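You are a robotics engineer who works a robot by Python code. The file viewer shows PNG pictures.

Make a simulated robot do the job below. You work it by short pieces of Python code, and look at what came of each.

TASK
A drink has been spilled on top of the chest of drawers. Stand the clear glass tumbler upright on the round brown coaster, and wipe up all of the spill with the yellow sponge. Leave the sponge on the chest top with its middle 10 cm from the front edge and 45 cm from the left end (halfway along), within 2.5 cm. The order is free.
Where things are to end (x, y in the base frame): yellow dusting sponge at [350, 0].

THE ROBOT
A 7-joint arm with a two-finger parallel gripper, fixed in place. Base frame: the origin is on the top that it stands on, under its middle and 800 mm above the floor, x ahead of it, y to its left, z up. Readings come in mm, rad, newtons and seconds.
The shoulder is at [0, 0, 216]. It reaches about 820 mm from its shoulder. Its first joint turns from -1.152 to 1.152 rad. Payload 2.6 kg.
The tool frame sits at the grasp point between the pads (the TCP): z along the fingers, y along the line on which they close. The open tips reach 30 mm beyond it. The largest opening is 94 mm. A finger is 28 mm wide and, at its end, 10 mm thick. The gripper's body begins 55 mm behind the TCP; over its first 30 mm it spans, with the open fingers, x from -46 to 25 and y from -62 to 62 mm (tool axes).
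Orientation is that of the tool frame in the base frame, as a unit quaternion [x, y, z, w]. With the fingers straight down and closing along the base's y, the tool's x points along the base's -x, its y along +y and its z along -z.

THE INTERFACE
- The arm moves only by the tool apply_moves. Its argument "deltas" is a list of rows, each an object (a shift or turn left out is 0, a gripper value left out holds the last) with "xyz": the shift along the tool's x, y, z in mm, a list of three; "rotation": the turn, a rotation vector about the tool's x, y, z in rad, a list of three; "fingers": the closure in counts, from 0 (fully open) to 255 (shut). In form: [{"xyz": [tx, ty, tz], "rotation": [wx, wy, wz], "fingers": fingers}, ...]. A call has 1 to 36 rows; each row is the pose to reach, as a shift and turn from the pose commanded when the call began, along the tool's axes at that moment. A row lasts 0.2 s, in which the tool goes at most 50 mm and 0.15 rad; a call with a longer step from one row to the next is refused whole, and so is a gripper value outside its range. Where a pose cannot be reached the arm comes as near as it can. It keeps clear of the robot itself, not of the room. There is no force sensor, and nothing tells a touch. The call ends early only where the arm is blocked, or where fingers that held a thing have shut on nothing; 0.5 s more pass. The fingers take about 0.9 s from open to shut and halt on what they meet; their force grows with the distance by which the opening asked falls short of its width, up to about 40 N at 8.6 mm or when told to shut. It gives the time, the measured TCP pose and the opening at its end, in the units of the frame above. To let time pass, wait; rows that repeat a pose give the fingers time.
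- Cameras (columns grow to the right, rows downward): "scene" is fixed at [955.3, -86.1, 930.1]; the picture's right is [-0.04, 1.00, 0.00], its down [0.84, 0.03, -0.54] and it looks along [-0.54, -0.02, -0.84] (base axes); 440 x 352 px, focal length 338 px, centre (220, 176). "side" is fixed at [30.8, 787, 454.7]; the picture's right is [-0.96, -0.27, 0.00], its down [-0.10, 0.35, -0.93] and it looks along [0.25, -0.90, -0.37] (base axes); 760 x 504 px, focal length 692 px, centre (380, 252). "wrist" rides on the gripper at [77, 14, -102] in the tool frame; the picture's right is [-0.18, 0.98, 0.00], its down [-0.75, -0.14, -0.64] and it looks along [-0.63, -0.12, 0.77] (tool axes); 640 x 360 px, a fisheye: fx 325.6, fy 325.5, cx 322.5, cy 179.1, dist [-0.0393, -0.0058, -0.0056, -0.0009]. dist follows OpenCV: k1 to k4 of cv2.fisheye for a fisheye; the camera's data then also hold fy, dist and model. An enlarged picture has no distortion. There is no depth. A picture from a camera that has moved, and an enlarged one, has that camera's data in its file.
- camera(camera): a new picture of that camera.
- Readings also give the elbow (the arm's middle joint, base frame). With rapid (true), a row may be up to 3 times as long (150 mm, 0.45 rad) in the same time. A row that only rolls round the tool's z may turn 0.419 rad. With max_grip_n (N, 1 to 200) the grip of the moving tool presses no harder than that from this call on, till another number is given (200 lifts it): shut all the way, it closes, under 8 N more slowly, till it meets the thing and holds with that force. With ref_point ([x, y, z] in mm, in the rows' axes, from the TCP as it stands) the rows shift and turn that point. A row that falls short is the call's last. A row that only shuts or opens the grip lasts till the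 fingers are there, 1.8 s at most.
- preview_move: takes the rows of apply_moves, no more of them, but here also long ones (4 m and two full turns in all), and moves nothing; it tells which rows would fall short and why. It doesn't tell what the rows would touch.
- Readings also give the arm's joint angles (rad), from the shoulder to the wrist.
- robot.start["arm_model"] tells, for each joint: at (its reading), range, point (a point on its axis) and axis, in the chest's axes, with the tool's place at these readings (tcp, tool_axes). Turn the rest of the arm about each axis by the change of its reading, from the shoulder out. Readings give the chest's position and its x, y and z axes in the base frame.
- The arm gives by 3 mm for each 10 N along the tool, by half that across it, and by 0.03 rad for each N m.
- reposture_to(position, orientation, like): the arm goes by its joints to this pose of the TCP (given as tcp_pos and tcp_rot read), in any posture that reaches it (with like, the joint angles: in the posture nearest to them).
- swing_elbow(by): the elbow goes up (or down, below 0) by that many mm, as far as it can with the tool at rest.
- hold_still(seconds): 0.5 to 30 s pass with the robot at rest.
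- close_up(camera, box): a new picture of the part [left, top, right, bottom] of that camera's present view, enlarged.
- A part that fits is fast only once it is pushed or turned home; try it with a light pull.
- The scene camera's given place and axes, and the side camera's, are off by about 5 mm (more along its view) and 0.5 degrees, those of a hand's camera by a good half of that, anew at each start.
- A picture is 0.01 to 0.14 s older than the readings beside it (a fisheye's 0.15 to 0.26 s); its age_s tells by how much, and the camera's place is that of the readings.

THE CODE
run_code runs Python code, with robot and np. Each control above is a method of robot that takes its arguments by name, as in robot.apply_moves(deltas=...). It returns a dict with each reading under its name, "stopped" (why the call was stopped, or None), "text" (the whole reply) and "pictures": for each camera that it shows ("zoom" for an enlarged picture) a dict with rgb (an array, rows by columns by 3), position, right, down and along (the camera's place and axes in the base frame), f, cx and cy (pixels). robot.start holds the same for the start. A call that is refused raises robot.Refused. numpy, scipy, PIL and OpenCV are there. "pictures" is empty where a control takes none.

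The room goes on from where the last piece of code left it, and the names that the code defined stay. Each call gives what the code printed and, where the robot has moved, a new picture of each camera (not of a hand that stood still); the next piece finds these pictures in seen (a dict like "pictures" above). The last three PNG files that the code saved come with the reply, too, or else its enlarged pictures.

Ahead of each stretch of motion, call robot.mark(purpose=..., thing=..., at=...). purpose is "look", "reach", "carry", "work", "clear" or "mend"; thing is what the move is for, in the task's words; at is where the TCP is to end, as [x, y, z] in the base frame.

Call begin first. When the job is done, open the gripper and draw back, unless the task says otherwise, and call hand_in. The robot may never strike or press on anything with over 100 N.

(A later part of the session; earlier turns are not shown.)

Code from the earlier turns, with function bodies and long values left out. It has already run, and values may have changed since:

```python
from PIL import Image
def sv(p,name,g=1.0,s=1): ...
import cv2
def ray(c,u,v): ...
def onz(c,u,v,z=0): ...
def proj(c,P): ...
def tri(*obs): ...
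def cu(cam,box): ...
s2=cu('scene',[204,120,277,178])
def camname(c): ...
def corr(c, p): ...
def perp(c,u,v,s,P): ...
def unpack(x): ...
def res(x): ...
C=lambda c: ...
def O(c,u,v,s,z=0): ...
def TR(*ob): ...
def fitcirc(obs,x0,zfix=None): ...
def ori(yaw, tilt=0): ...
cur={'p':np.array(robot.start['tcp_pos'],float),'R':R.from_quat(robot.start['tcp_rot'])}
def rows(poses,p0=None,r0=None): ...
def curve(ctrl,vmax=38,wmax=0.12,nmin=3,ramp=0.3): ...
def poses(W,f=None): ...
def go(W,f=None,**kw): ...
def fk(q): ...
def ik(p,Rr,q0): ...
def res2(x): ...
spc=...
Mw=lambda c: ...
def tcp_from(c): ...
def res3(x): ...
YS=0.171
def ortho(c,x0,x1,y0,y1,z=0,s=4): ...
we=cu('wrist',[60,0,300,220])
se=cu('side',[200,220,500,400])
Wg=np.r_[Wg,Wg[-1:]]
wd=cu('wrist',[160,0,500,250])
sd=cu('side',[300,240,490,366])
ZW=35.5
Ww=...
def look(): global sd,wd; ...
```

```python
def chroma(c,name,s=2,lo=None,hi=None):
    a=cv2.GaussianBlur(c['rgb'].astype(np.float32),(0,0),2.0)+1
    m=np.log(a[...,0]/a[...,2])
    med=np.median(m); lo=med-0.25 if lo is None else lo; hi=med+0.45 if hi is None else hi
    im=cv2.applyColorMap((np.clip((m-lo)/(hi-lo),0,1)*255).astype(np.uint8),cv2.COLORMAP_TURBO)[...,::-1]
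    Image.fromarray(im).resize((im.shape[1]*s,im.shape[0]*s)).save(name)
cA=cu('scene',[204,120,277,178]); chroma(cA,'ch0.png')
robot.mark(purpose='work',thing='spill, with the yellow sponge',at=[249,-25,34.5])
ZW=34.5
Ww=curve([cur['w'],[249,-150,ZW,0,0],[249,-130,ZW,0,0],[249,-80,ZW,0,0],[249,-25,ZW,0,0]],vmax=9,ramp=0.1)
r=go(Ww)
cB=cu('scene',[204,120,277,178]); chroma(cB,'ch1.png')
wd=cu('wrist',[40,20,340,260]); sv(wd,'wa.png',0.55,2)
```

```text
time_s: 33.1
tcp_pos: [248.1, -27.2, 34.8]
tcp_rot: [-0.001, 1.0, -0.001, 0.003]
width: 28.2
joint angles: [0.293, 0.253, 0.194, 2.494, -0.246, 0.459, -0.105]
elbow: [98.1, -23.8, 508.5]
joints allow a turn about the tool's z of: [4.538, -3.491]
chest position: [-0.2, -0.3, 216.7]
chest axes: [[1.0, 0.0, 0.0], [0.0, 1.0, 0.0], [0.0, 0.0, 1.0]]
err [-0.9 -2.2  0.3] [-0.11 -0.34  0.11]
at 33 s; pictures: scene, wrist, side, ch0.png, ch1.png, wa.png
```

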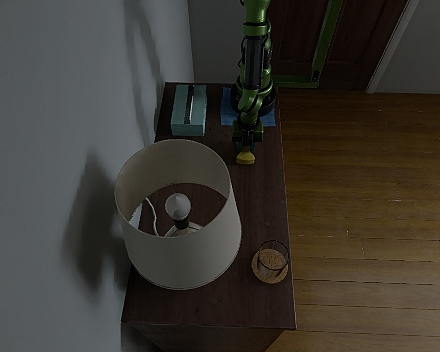

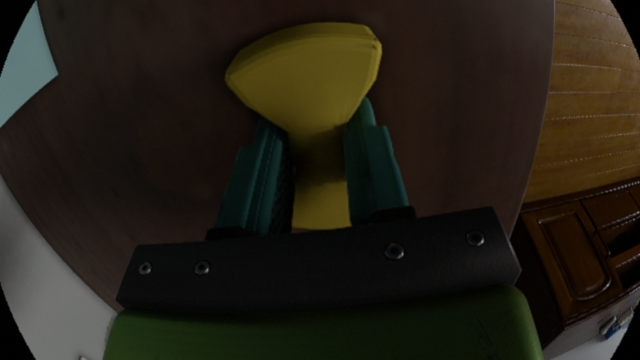

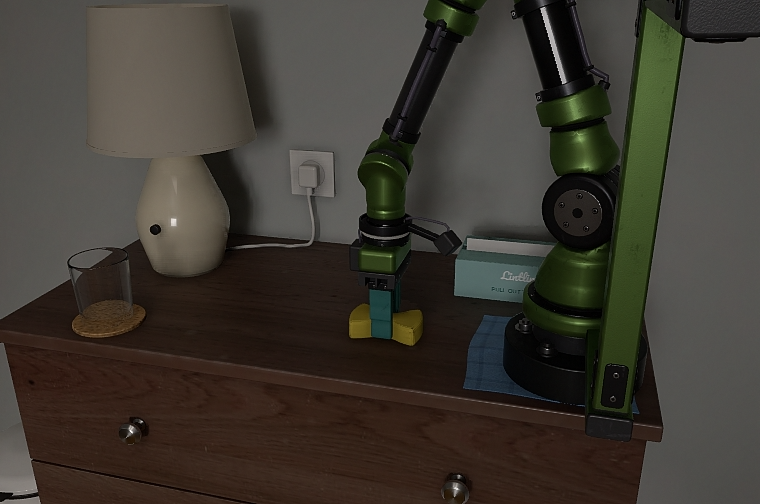

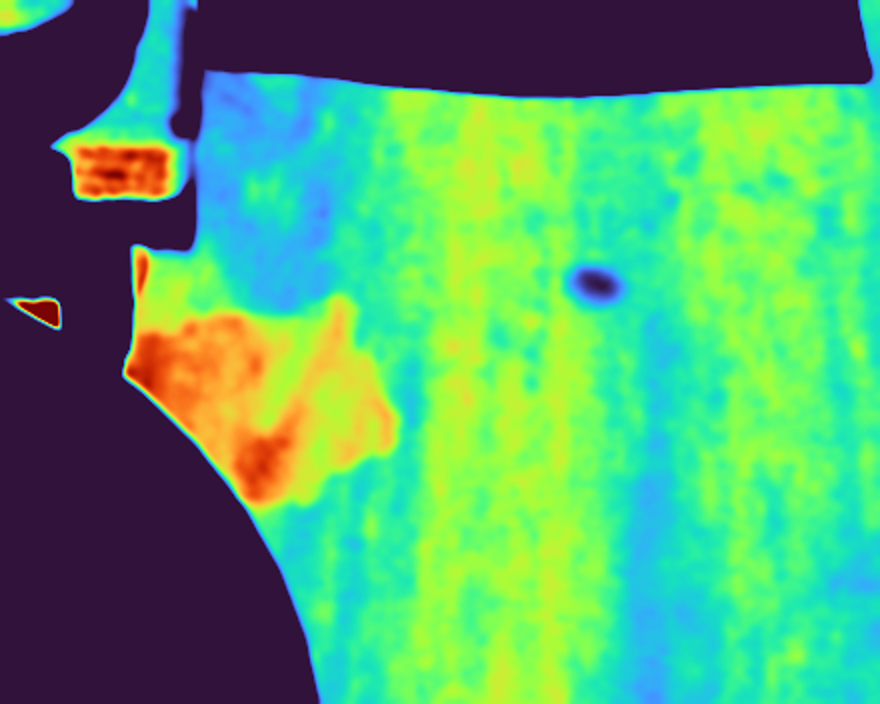

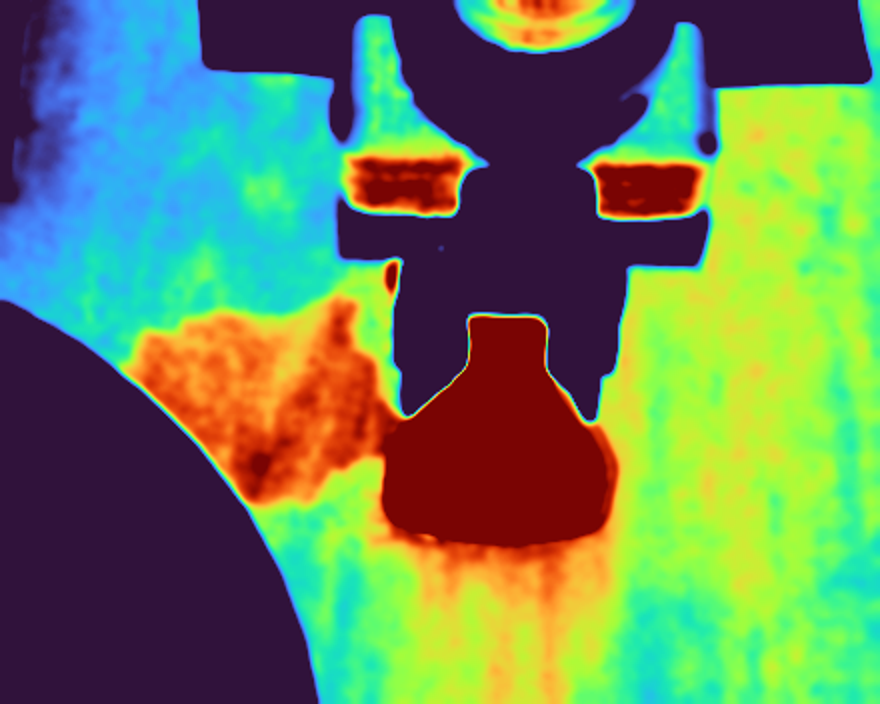

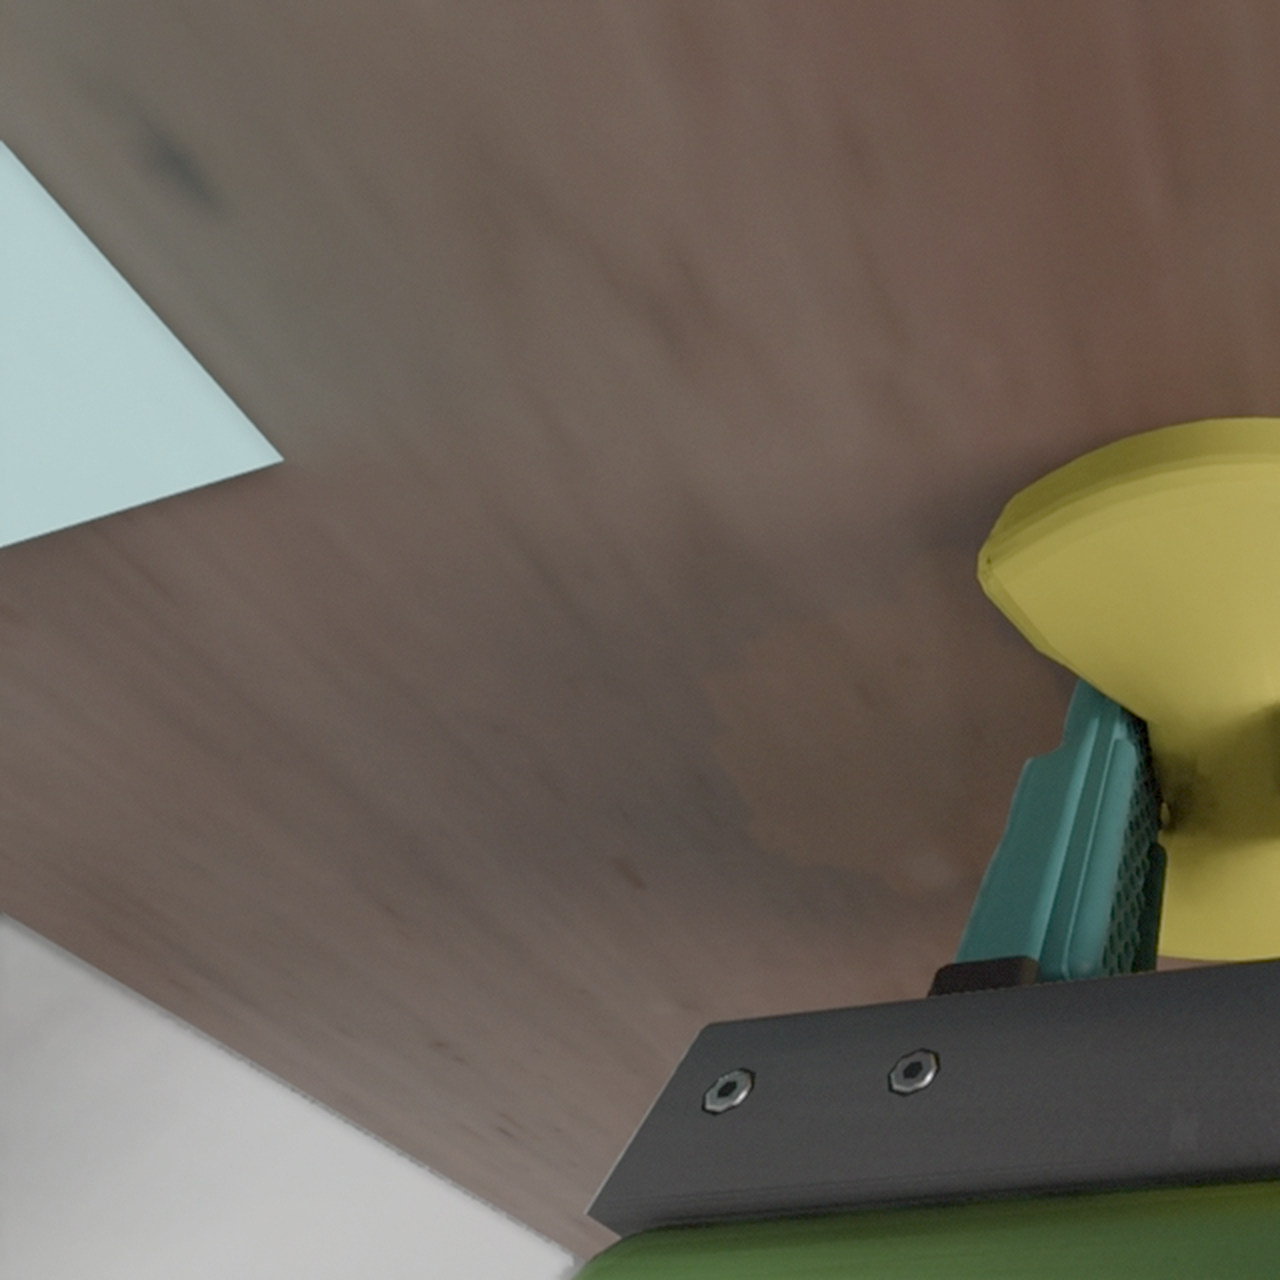

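```python
def samp(c,P,rad=4):
    out=[]
    for x,y in P:
        g=np.array([[x+a,y+b,0] for a in np.linspace(-rad,rad,9) for b in np.linspace(-rad,rad,9)])
        p=proj(C(c),g).round().astype(int); out.append(c['rgb'][p[:,1],p[:,0]].astype(float).mean(0))
    return np.array(out)
IN=[(228,-103),(232,-88),(272,-88),(236,-115),(258,-70)];OUT=[(208,-103),(208,-88),(294,-85),(214,-117),(280,-64)]
def film(c):
    a=samp(c,IN);b=samp(c,OUT)
    print(a.mean(0),b.mean(0),np.log(a[:,0]/a[:,2])-np.log(b[:,0]/b[:,2]))
for c in [s2,cA,cB]: film(c)
cC=cu('scene',[204,120,277,178]);film(cC)
sd=cu('side',[325,275,452,359]); sv(sd,'sa.png',0.55,2)
chroma(wd,'ch2.png')
sv(cC,'ca.png',0.55,3)
```

```text
[66.51 40.79 16.09] [30.55 21.71 17.15] [0.85 0.88 0.88 0.79 0.8 ]
[43.14 28.67 19.21] [42.13 30.58 23.79] [0.29 0.23 0.32 0.18 0.17]
[26.04 17.11 11.01] [26.65 19.37 15.16] [0.31 0.28 0.36 0.26 0.25]
[26.06 17.04 10.92] [26.61 19.36 15.13] [0.31 0.26 0.4  0.27 0.28]
at 33 s; pictures: sa.png, ch2.png, ca.png
```

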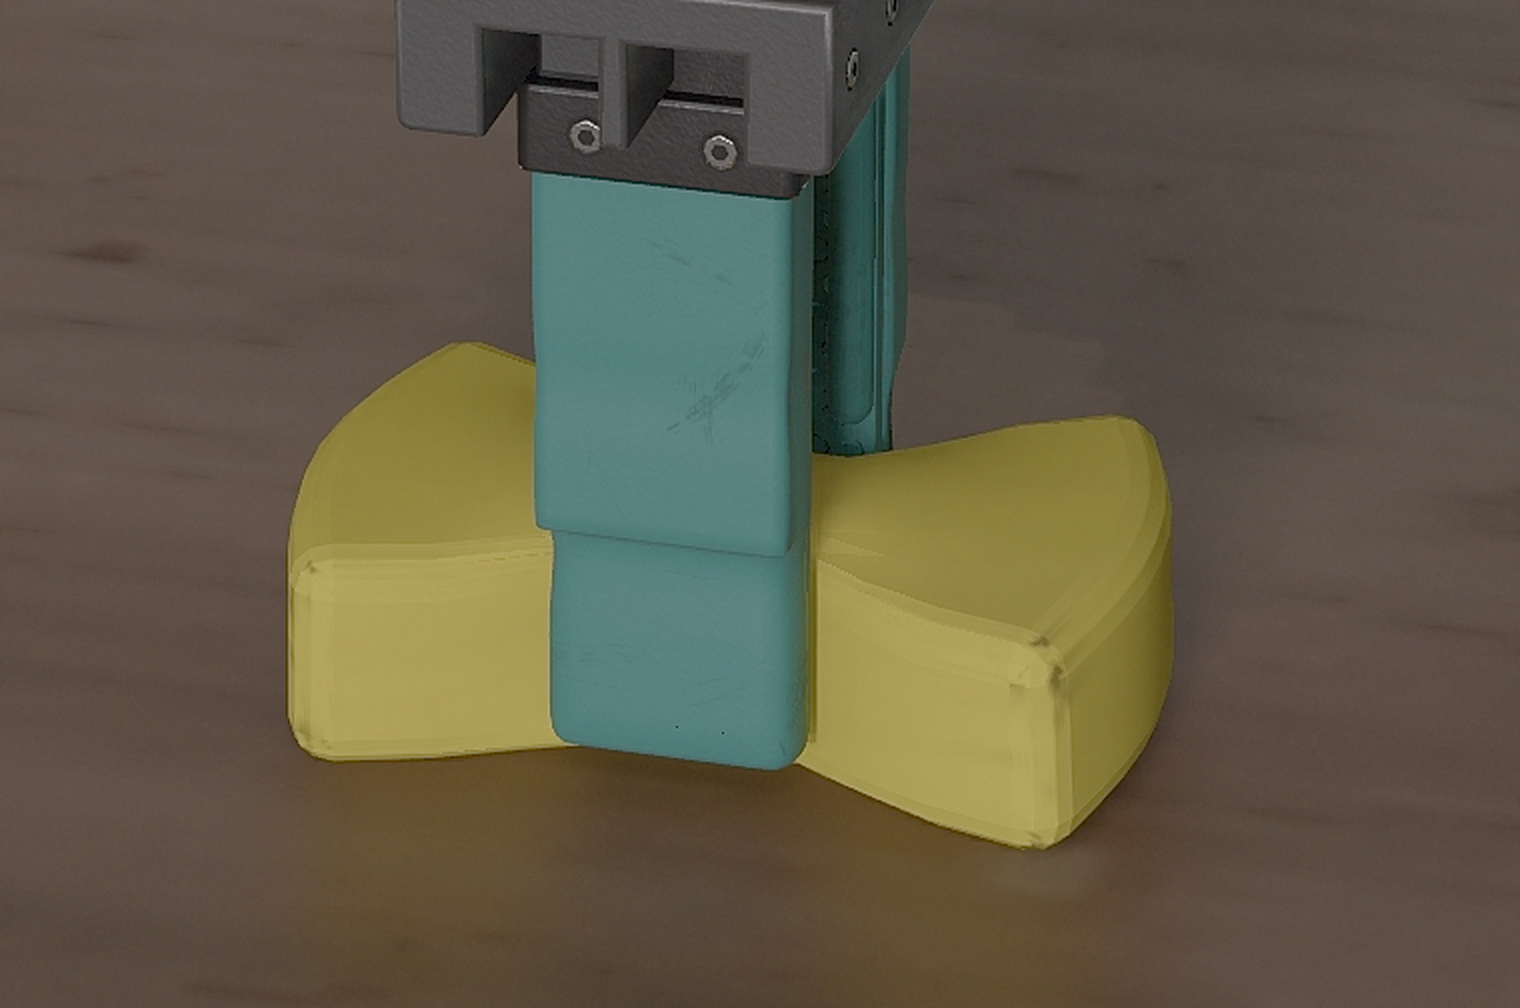

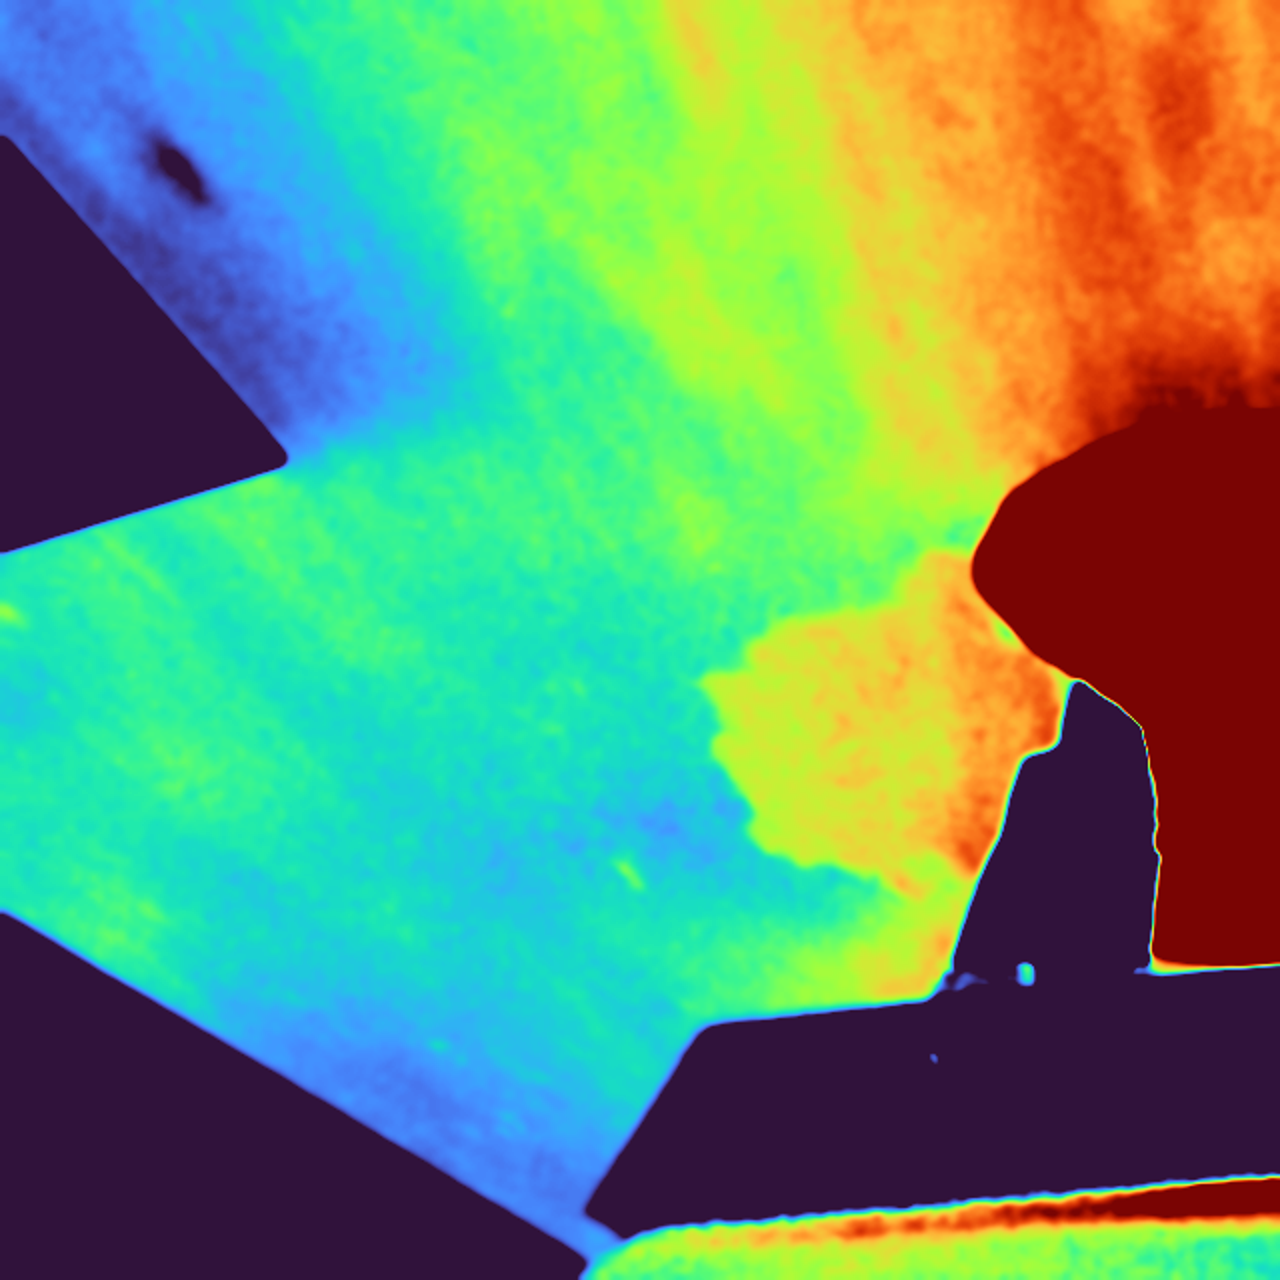

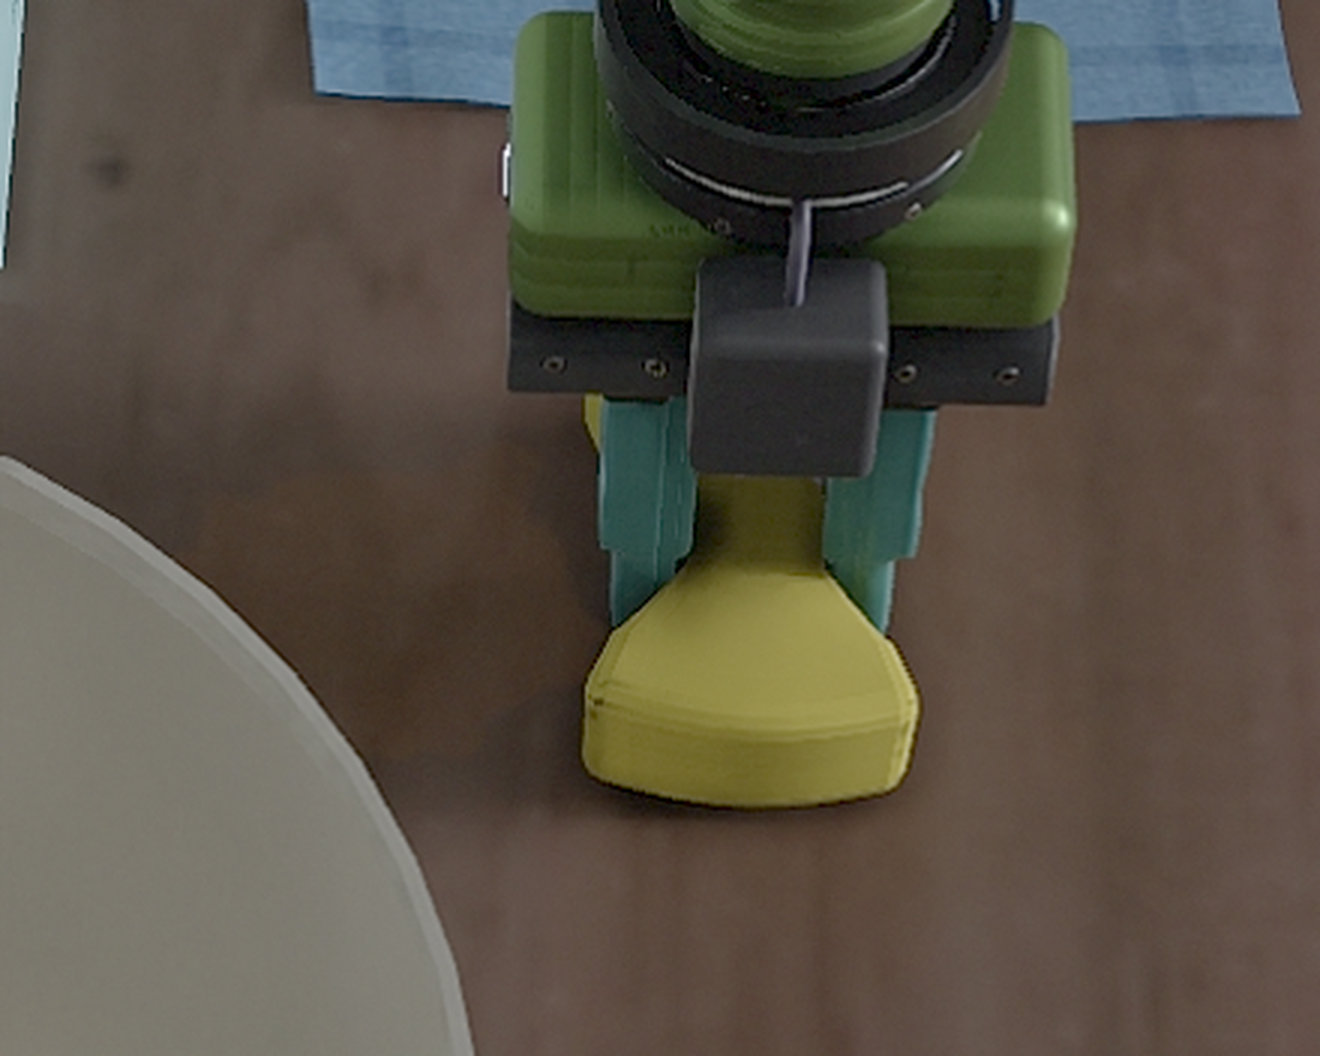

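```python
robot.mark(purpose='work',thing='spill, with the yellow sponge',at=[249,-25,32])
ZW=32
Wa=curve([cur['w'],[249,-32,ZW,0,0],[249,-50,ZW,0,0],[249,-100,ZW,0,0],[249,-158,ZW,0,0]],vmax=12,ramp=0.12)
Wb=curve([Wa[-1],[249,-25,ZW,0,0]],vmax=12,ramp=0.12)
r=go(np.r_[Wa,Wb])
cD=cu('scene',[204,120,277,178]); chroma(cD,'ch1.png'); film(cD)
wd2=cu('wrist',[40,20,340,260]); chroma(wd2,'ch2.png'); print(tcp_from(wd2)[0])
sd=cu('side',[325,275,452,359]); sv(sd,'sa.png',0.55,2)
```

```text
time_s: 38.7
tcp_pos: [248.4, -26.8, 33.9]
tcp_rot: [-0.001, 1.0, -0.003, 0.001]
width: 28.2
joint angles: [0.271, 0.258, 0.175, 2.491, -0.243, 0.461, -0.103]
elbow: [103.1, -23.1, 509.9]
joints allow a turn about the tool's z of: [4.538, -3.491]
chest position: [-0.2, -0.3, 216.7]
chest axes: [[1.0, 0.0, 0.0], [0.0, 1.0, 0.0], [0.0, 0.0, 1.0]]
err [-0.6 -1.8  1.9] [-0.34 -0.11  0.11]
[23.68 16.17 11.53] [26.83 19.46 15.34] [0.19 0.15 0.25 0.12 0.08]
[247.6 -26.1  34.3]
at 39 s; pictures: scene, wrist, side, ch1.png, ch2.png, sa.png
```

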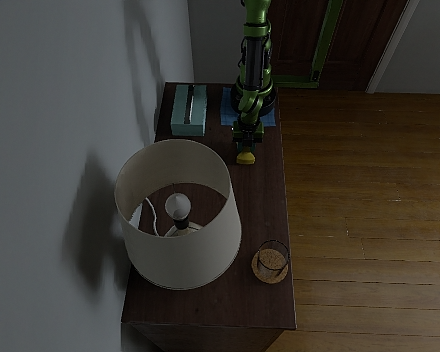

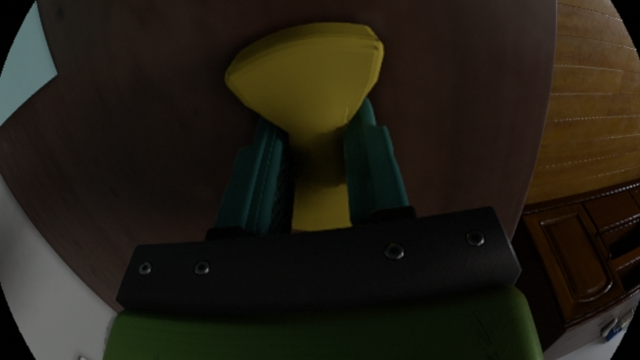

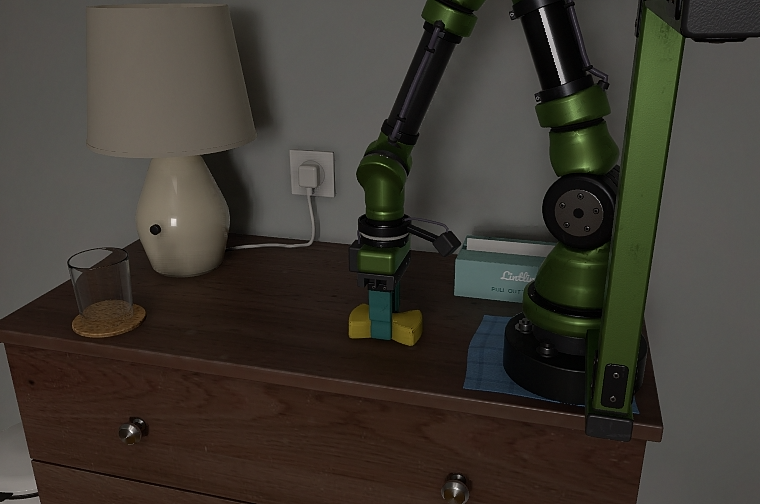

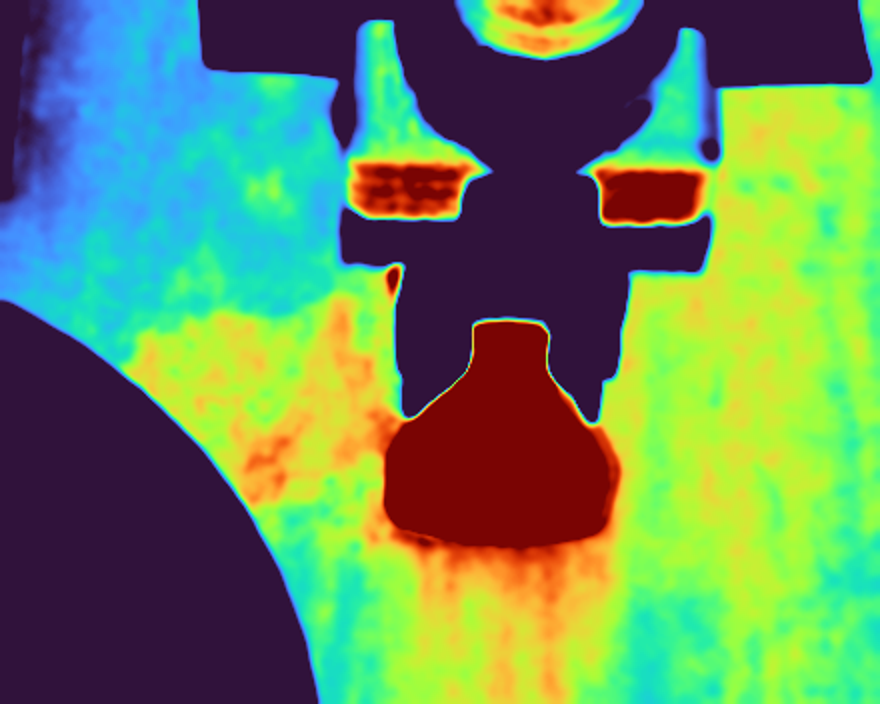

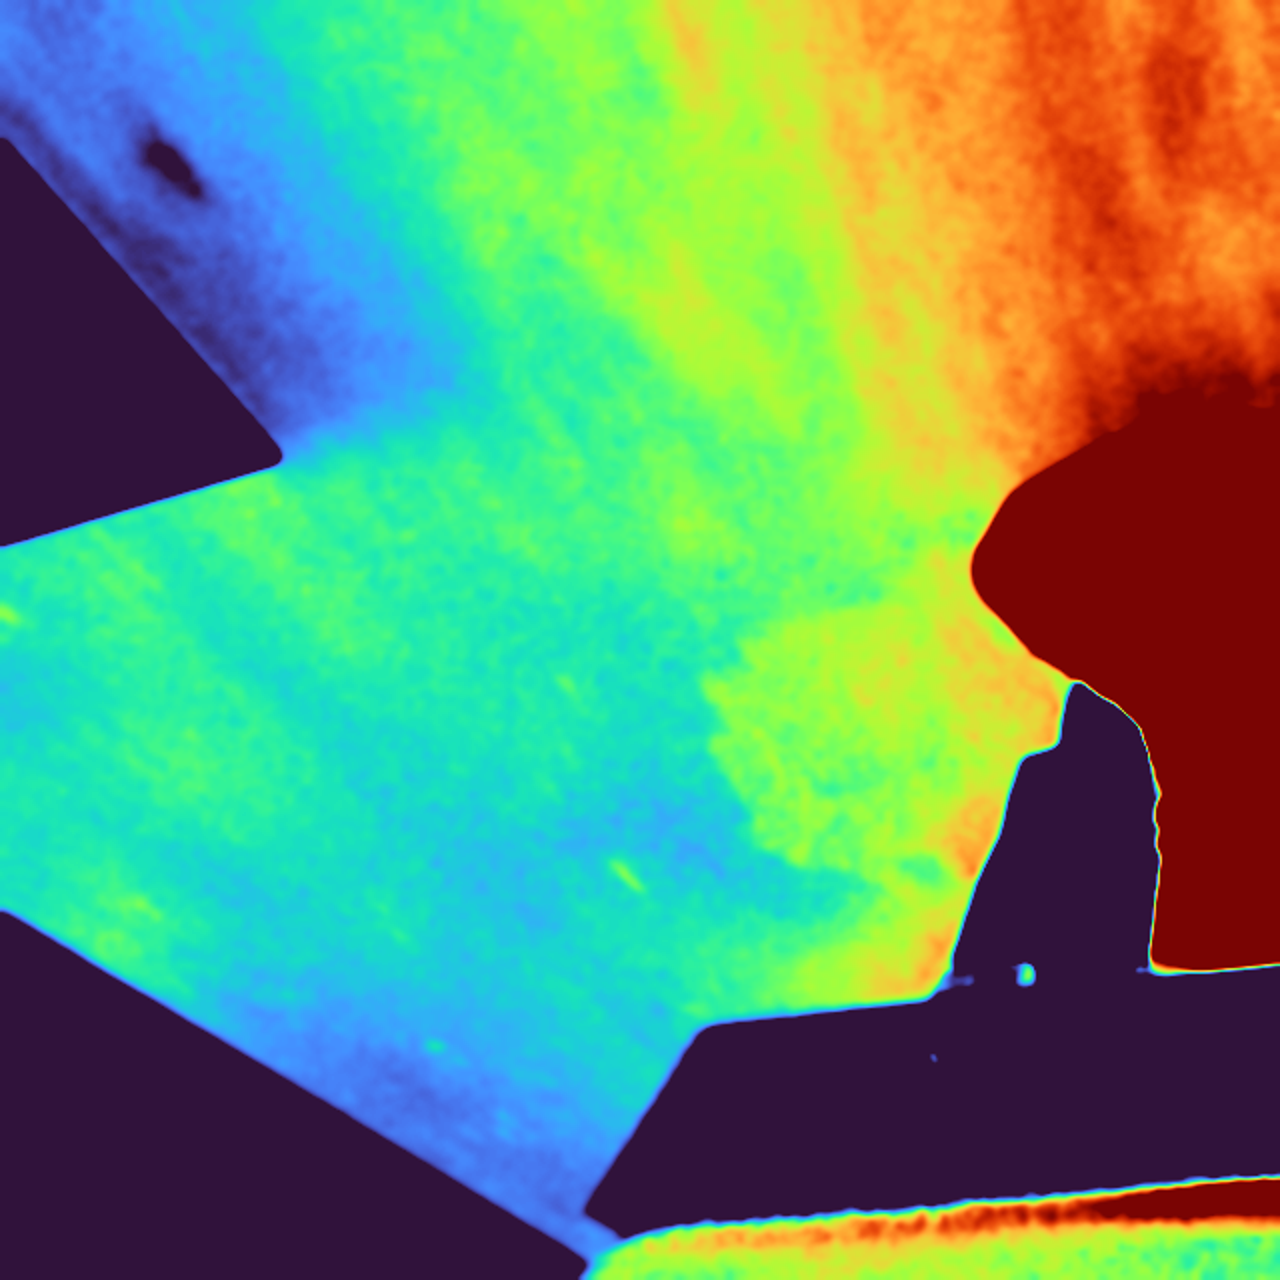

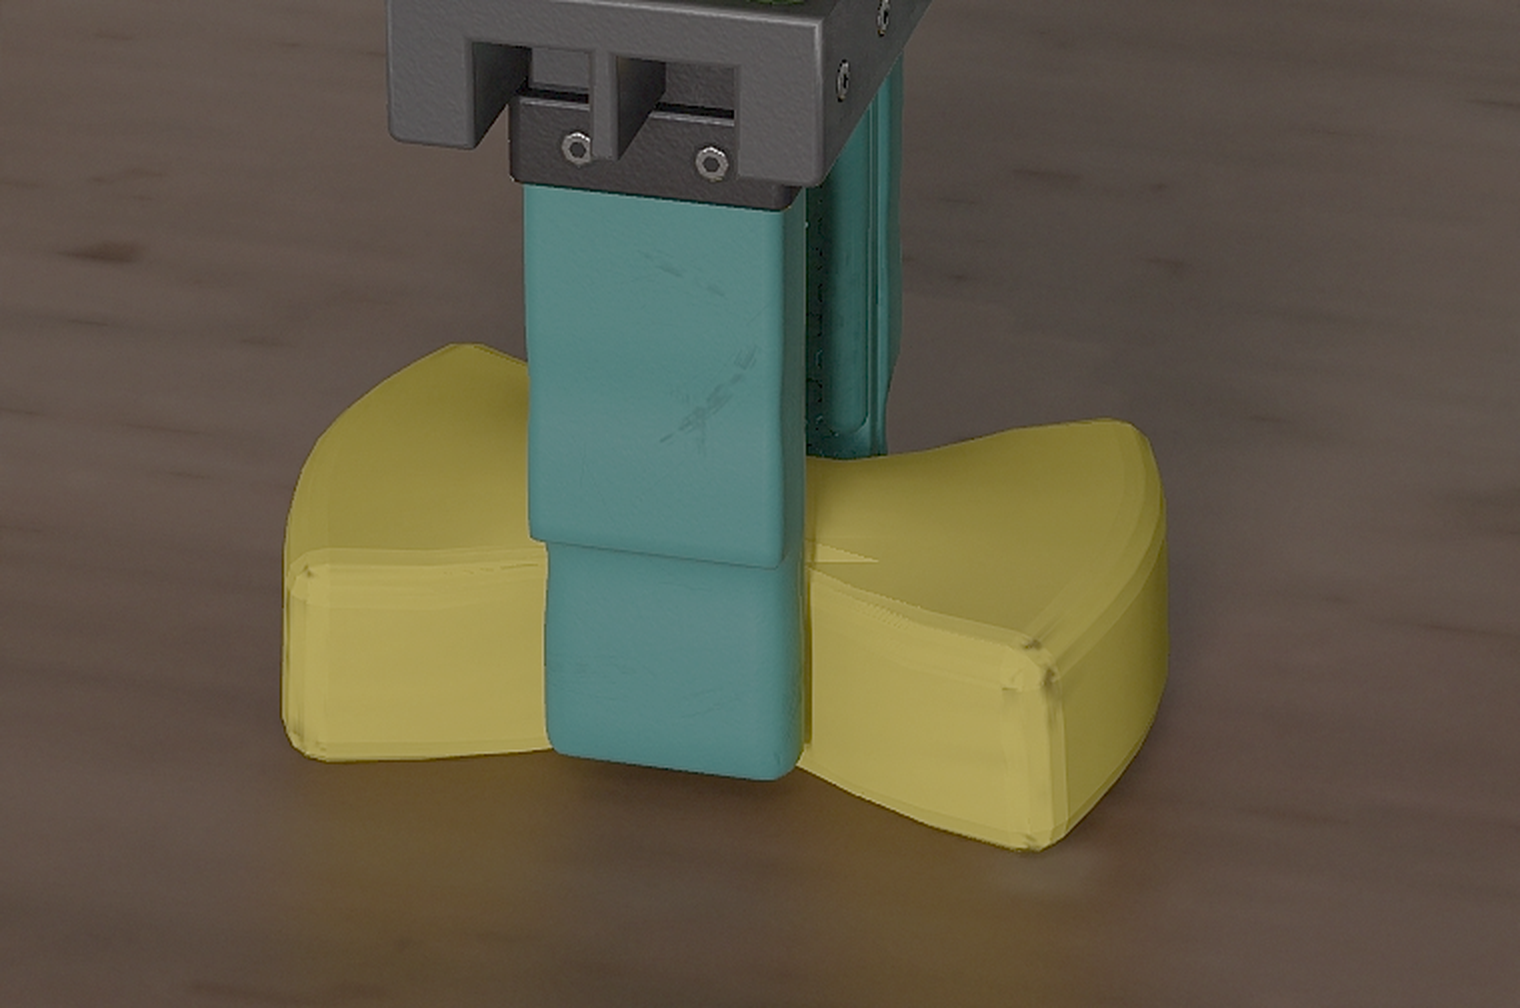

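```python
Wa=curve([cur['w'],[249,-158,ZW,0,0]],vmax=12,ramp=0.12)
Wb=curve([Wa[-1],[249,-25,ZW,0,0]],vmax=12,ramp=0.12)
r=go(np.r_[Wa,Wb])
cE=cu('scene',[204,120,277,178]); chroma(cE,'ch1.png'); film(cE)
wd3=cu('wrist',[40,20,340,260]); chroma(wd3,'ch2.png'); print(tcp_from(wd3)[0])
sv(wd3,'wa.png',0.55,2)
```

```text
time_s: 44.3
tcp_pos: [248.6, -27.1, 35.0]
tcp_rot: [0.0, 1.0, -0.002, 0.0]
width: 28.2
joint angles: [0.26, 0.257, 0.166, 2.489, -0.234, 0.466, -0.11]
elbow: [103.6, -21.8, 509.5]
joints allow a turn about the tool's z of: [4.538, -3.491]
chest position: [-0.2, -0.3, 216.7]
chest axes: [[1.0, 0.0, 0.0], [0.0, 1.0, 0.0], [0.0, 0.0, 1.0]]
err [-0.4 -2.1  3. ] [-0.23  0.    0.  ]
[22.74 16.04 11.85] [27.1  19.63 15.42] [0.13 0.11 0.11 0.04 0.  ]
[250.   -25.23  34.55]
at 44 s; pictures: scene, wrist, side, ch1.png, ch2.png, wa.png
```

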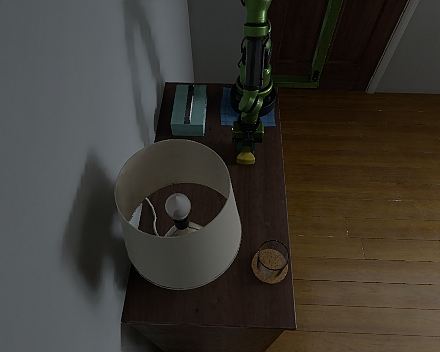

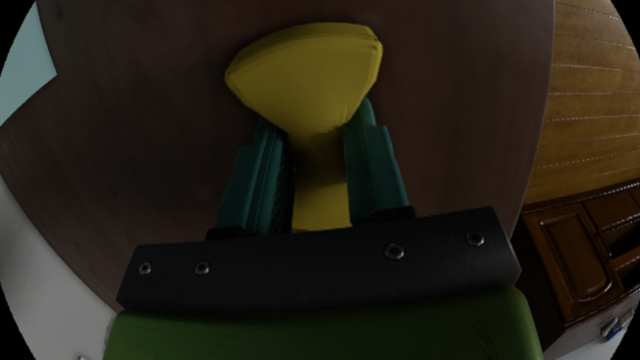

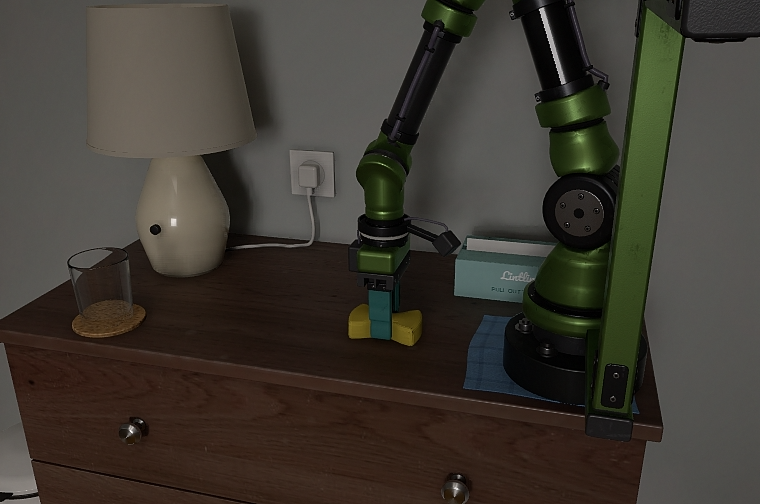

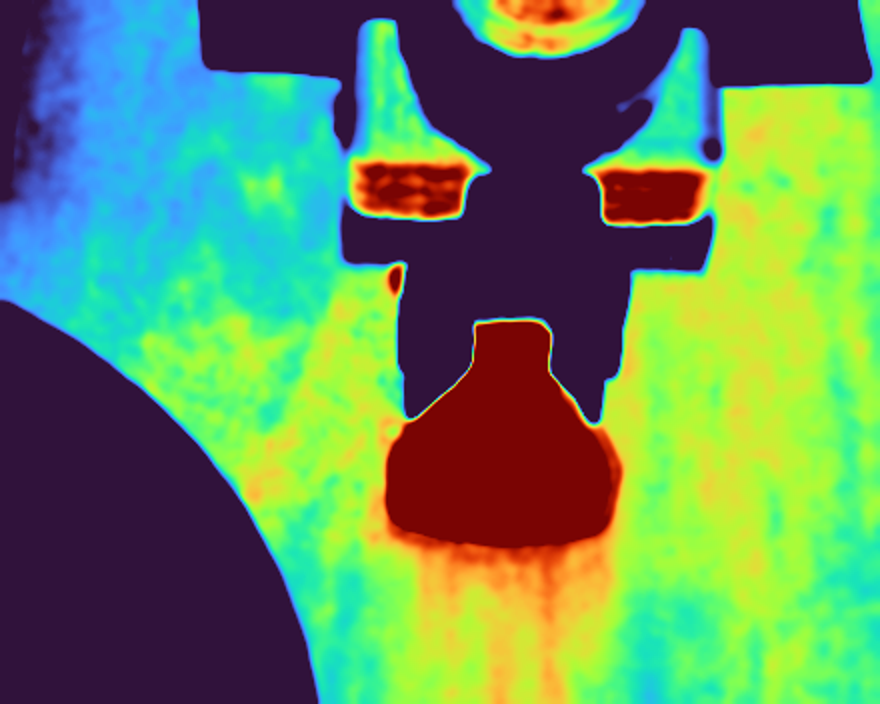

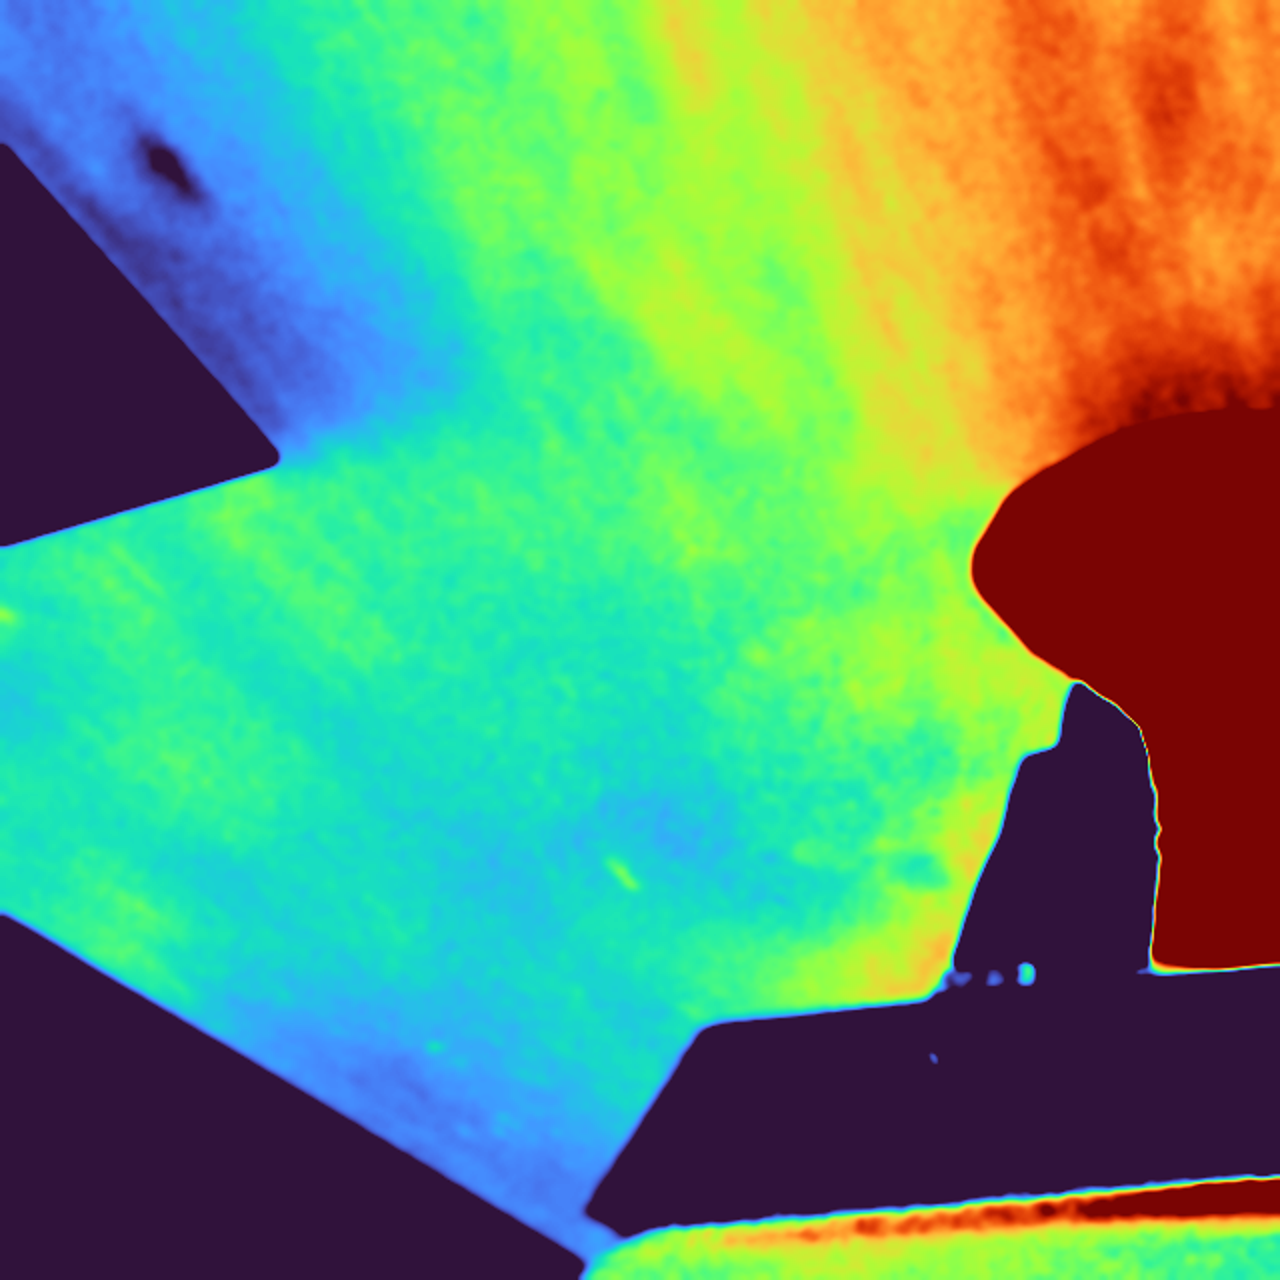

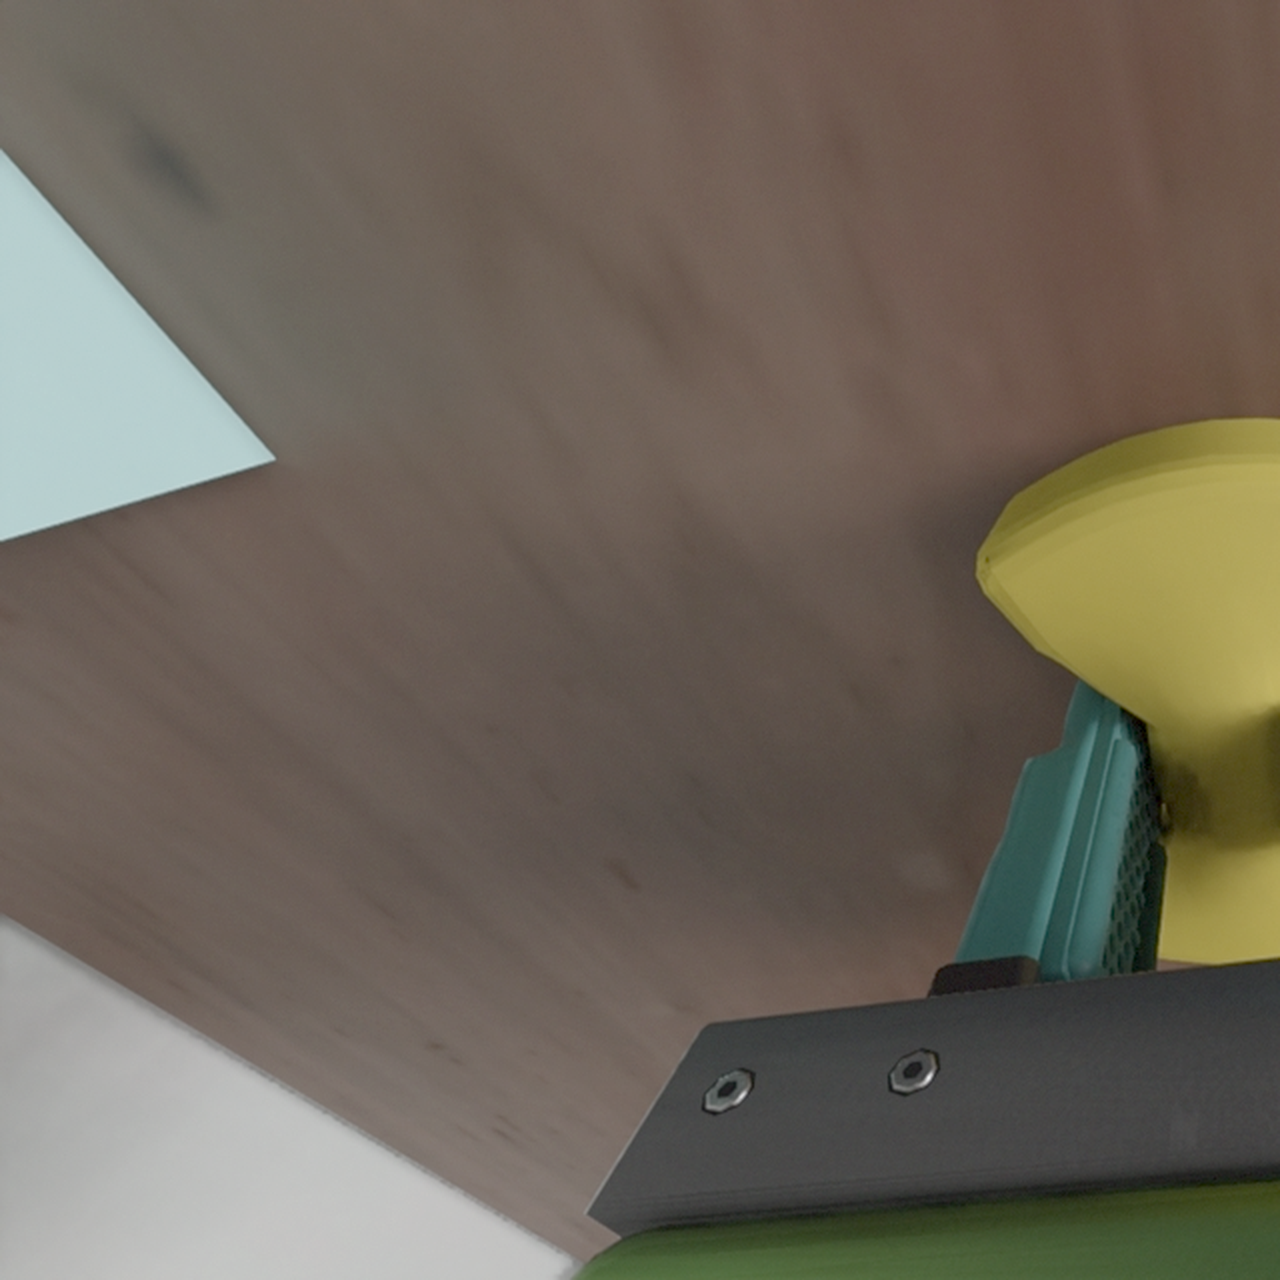

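```python
robot.mark(purpose='work',thing='spill, with the yellow sponge',at=[266,-28,31.5])
ZW=31.5
Wl=curve([cur['w']]+[[x,y,ZW,0,0] for x,y in [(232,-38),(228,-70),(228,-110),(230,-138),(250,-160),(268,-152),(267,-110),(266,-70),(266,-28)]],vmax=11,ramp=0.06)
cl=[np.hypot(max(w[0]-49-178,0),max(w[1]-31+173,0)) for w in Wl];print(len(Wl),min(cl))
pv=robot.preview_move(deltas=rows(poses(Wl)))['text'];print(pv)
if 'every row' in pv and min(cl)>7:
    r=go(Wl)
    cF=cu('scene',[204,120,277,178]); chroma(cF,'ch1.png'); film(cF)
    wd4=cu('wrist',[40,0,340,240]); chroma(wd4,'ch2.png'); print(tcp_from(wd4)[0])
    sv(wd4,'wa.png',0.55,2)
```

```text
28 7.615635703779062
every row is in reach
time_s: 50.4
tcp_pos: [265.2, -29.1, 33.1]
tcp_rot: [0.0, 1.0, -0.002, 0.001]
width: 28.2
joint angles: [0.276, 0.295, 0.18, 2.431, -0.26, 0.49, -0.106]
elbow: [112.9, -26.4, 504.2]
joints allow a turn about the tool's z of: [5.585, -3.491]
chest position: [-0.2, -0.3, 216.7]
chest axes: [[1.0, 0.0, 0.0], [0.0, 1.0, 0.0], [0.0, 0.0, 1.0]]
err [-0.8 -1.1  1.6] [-0.23 -0.11  0.  ]
[24.02 17.17 13.05] [30.98 22.78 18.31] [0.11 0.1  0.08 0.05 0.02]
[265.17 -27.2   34.07]
at 50 s; pictures: scene, wrist, side, ch1.png, ch2.png, wa.png
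```

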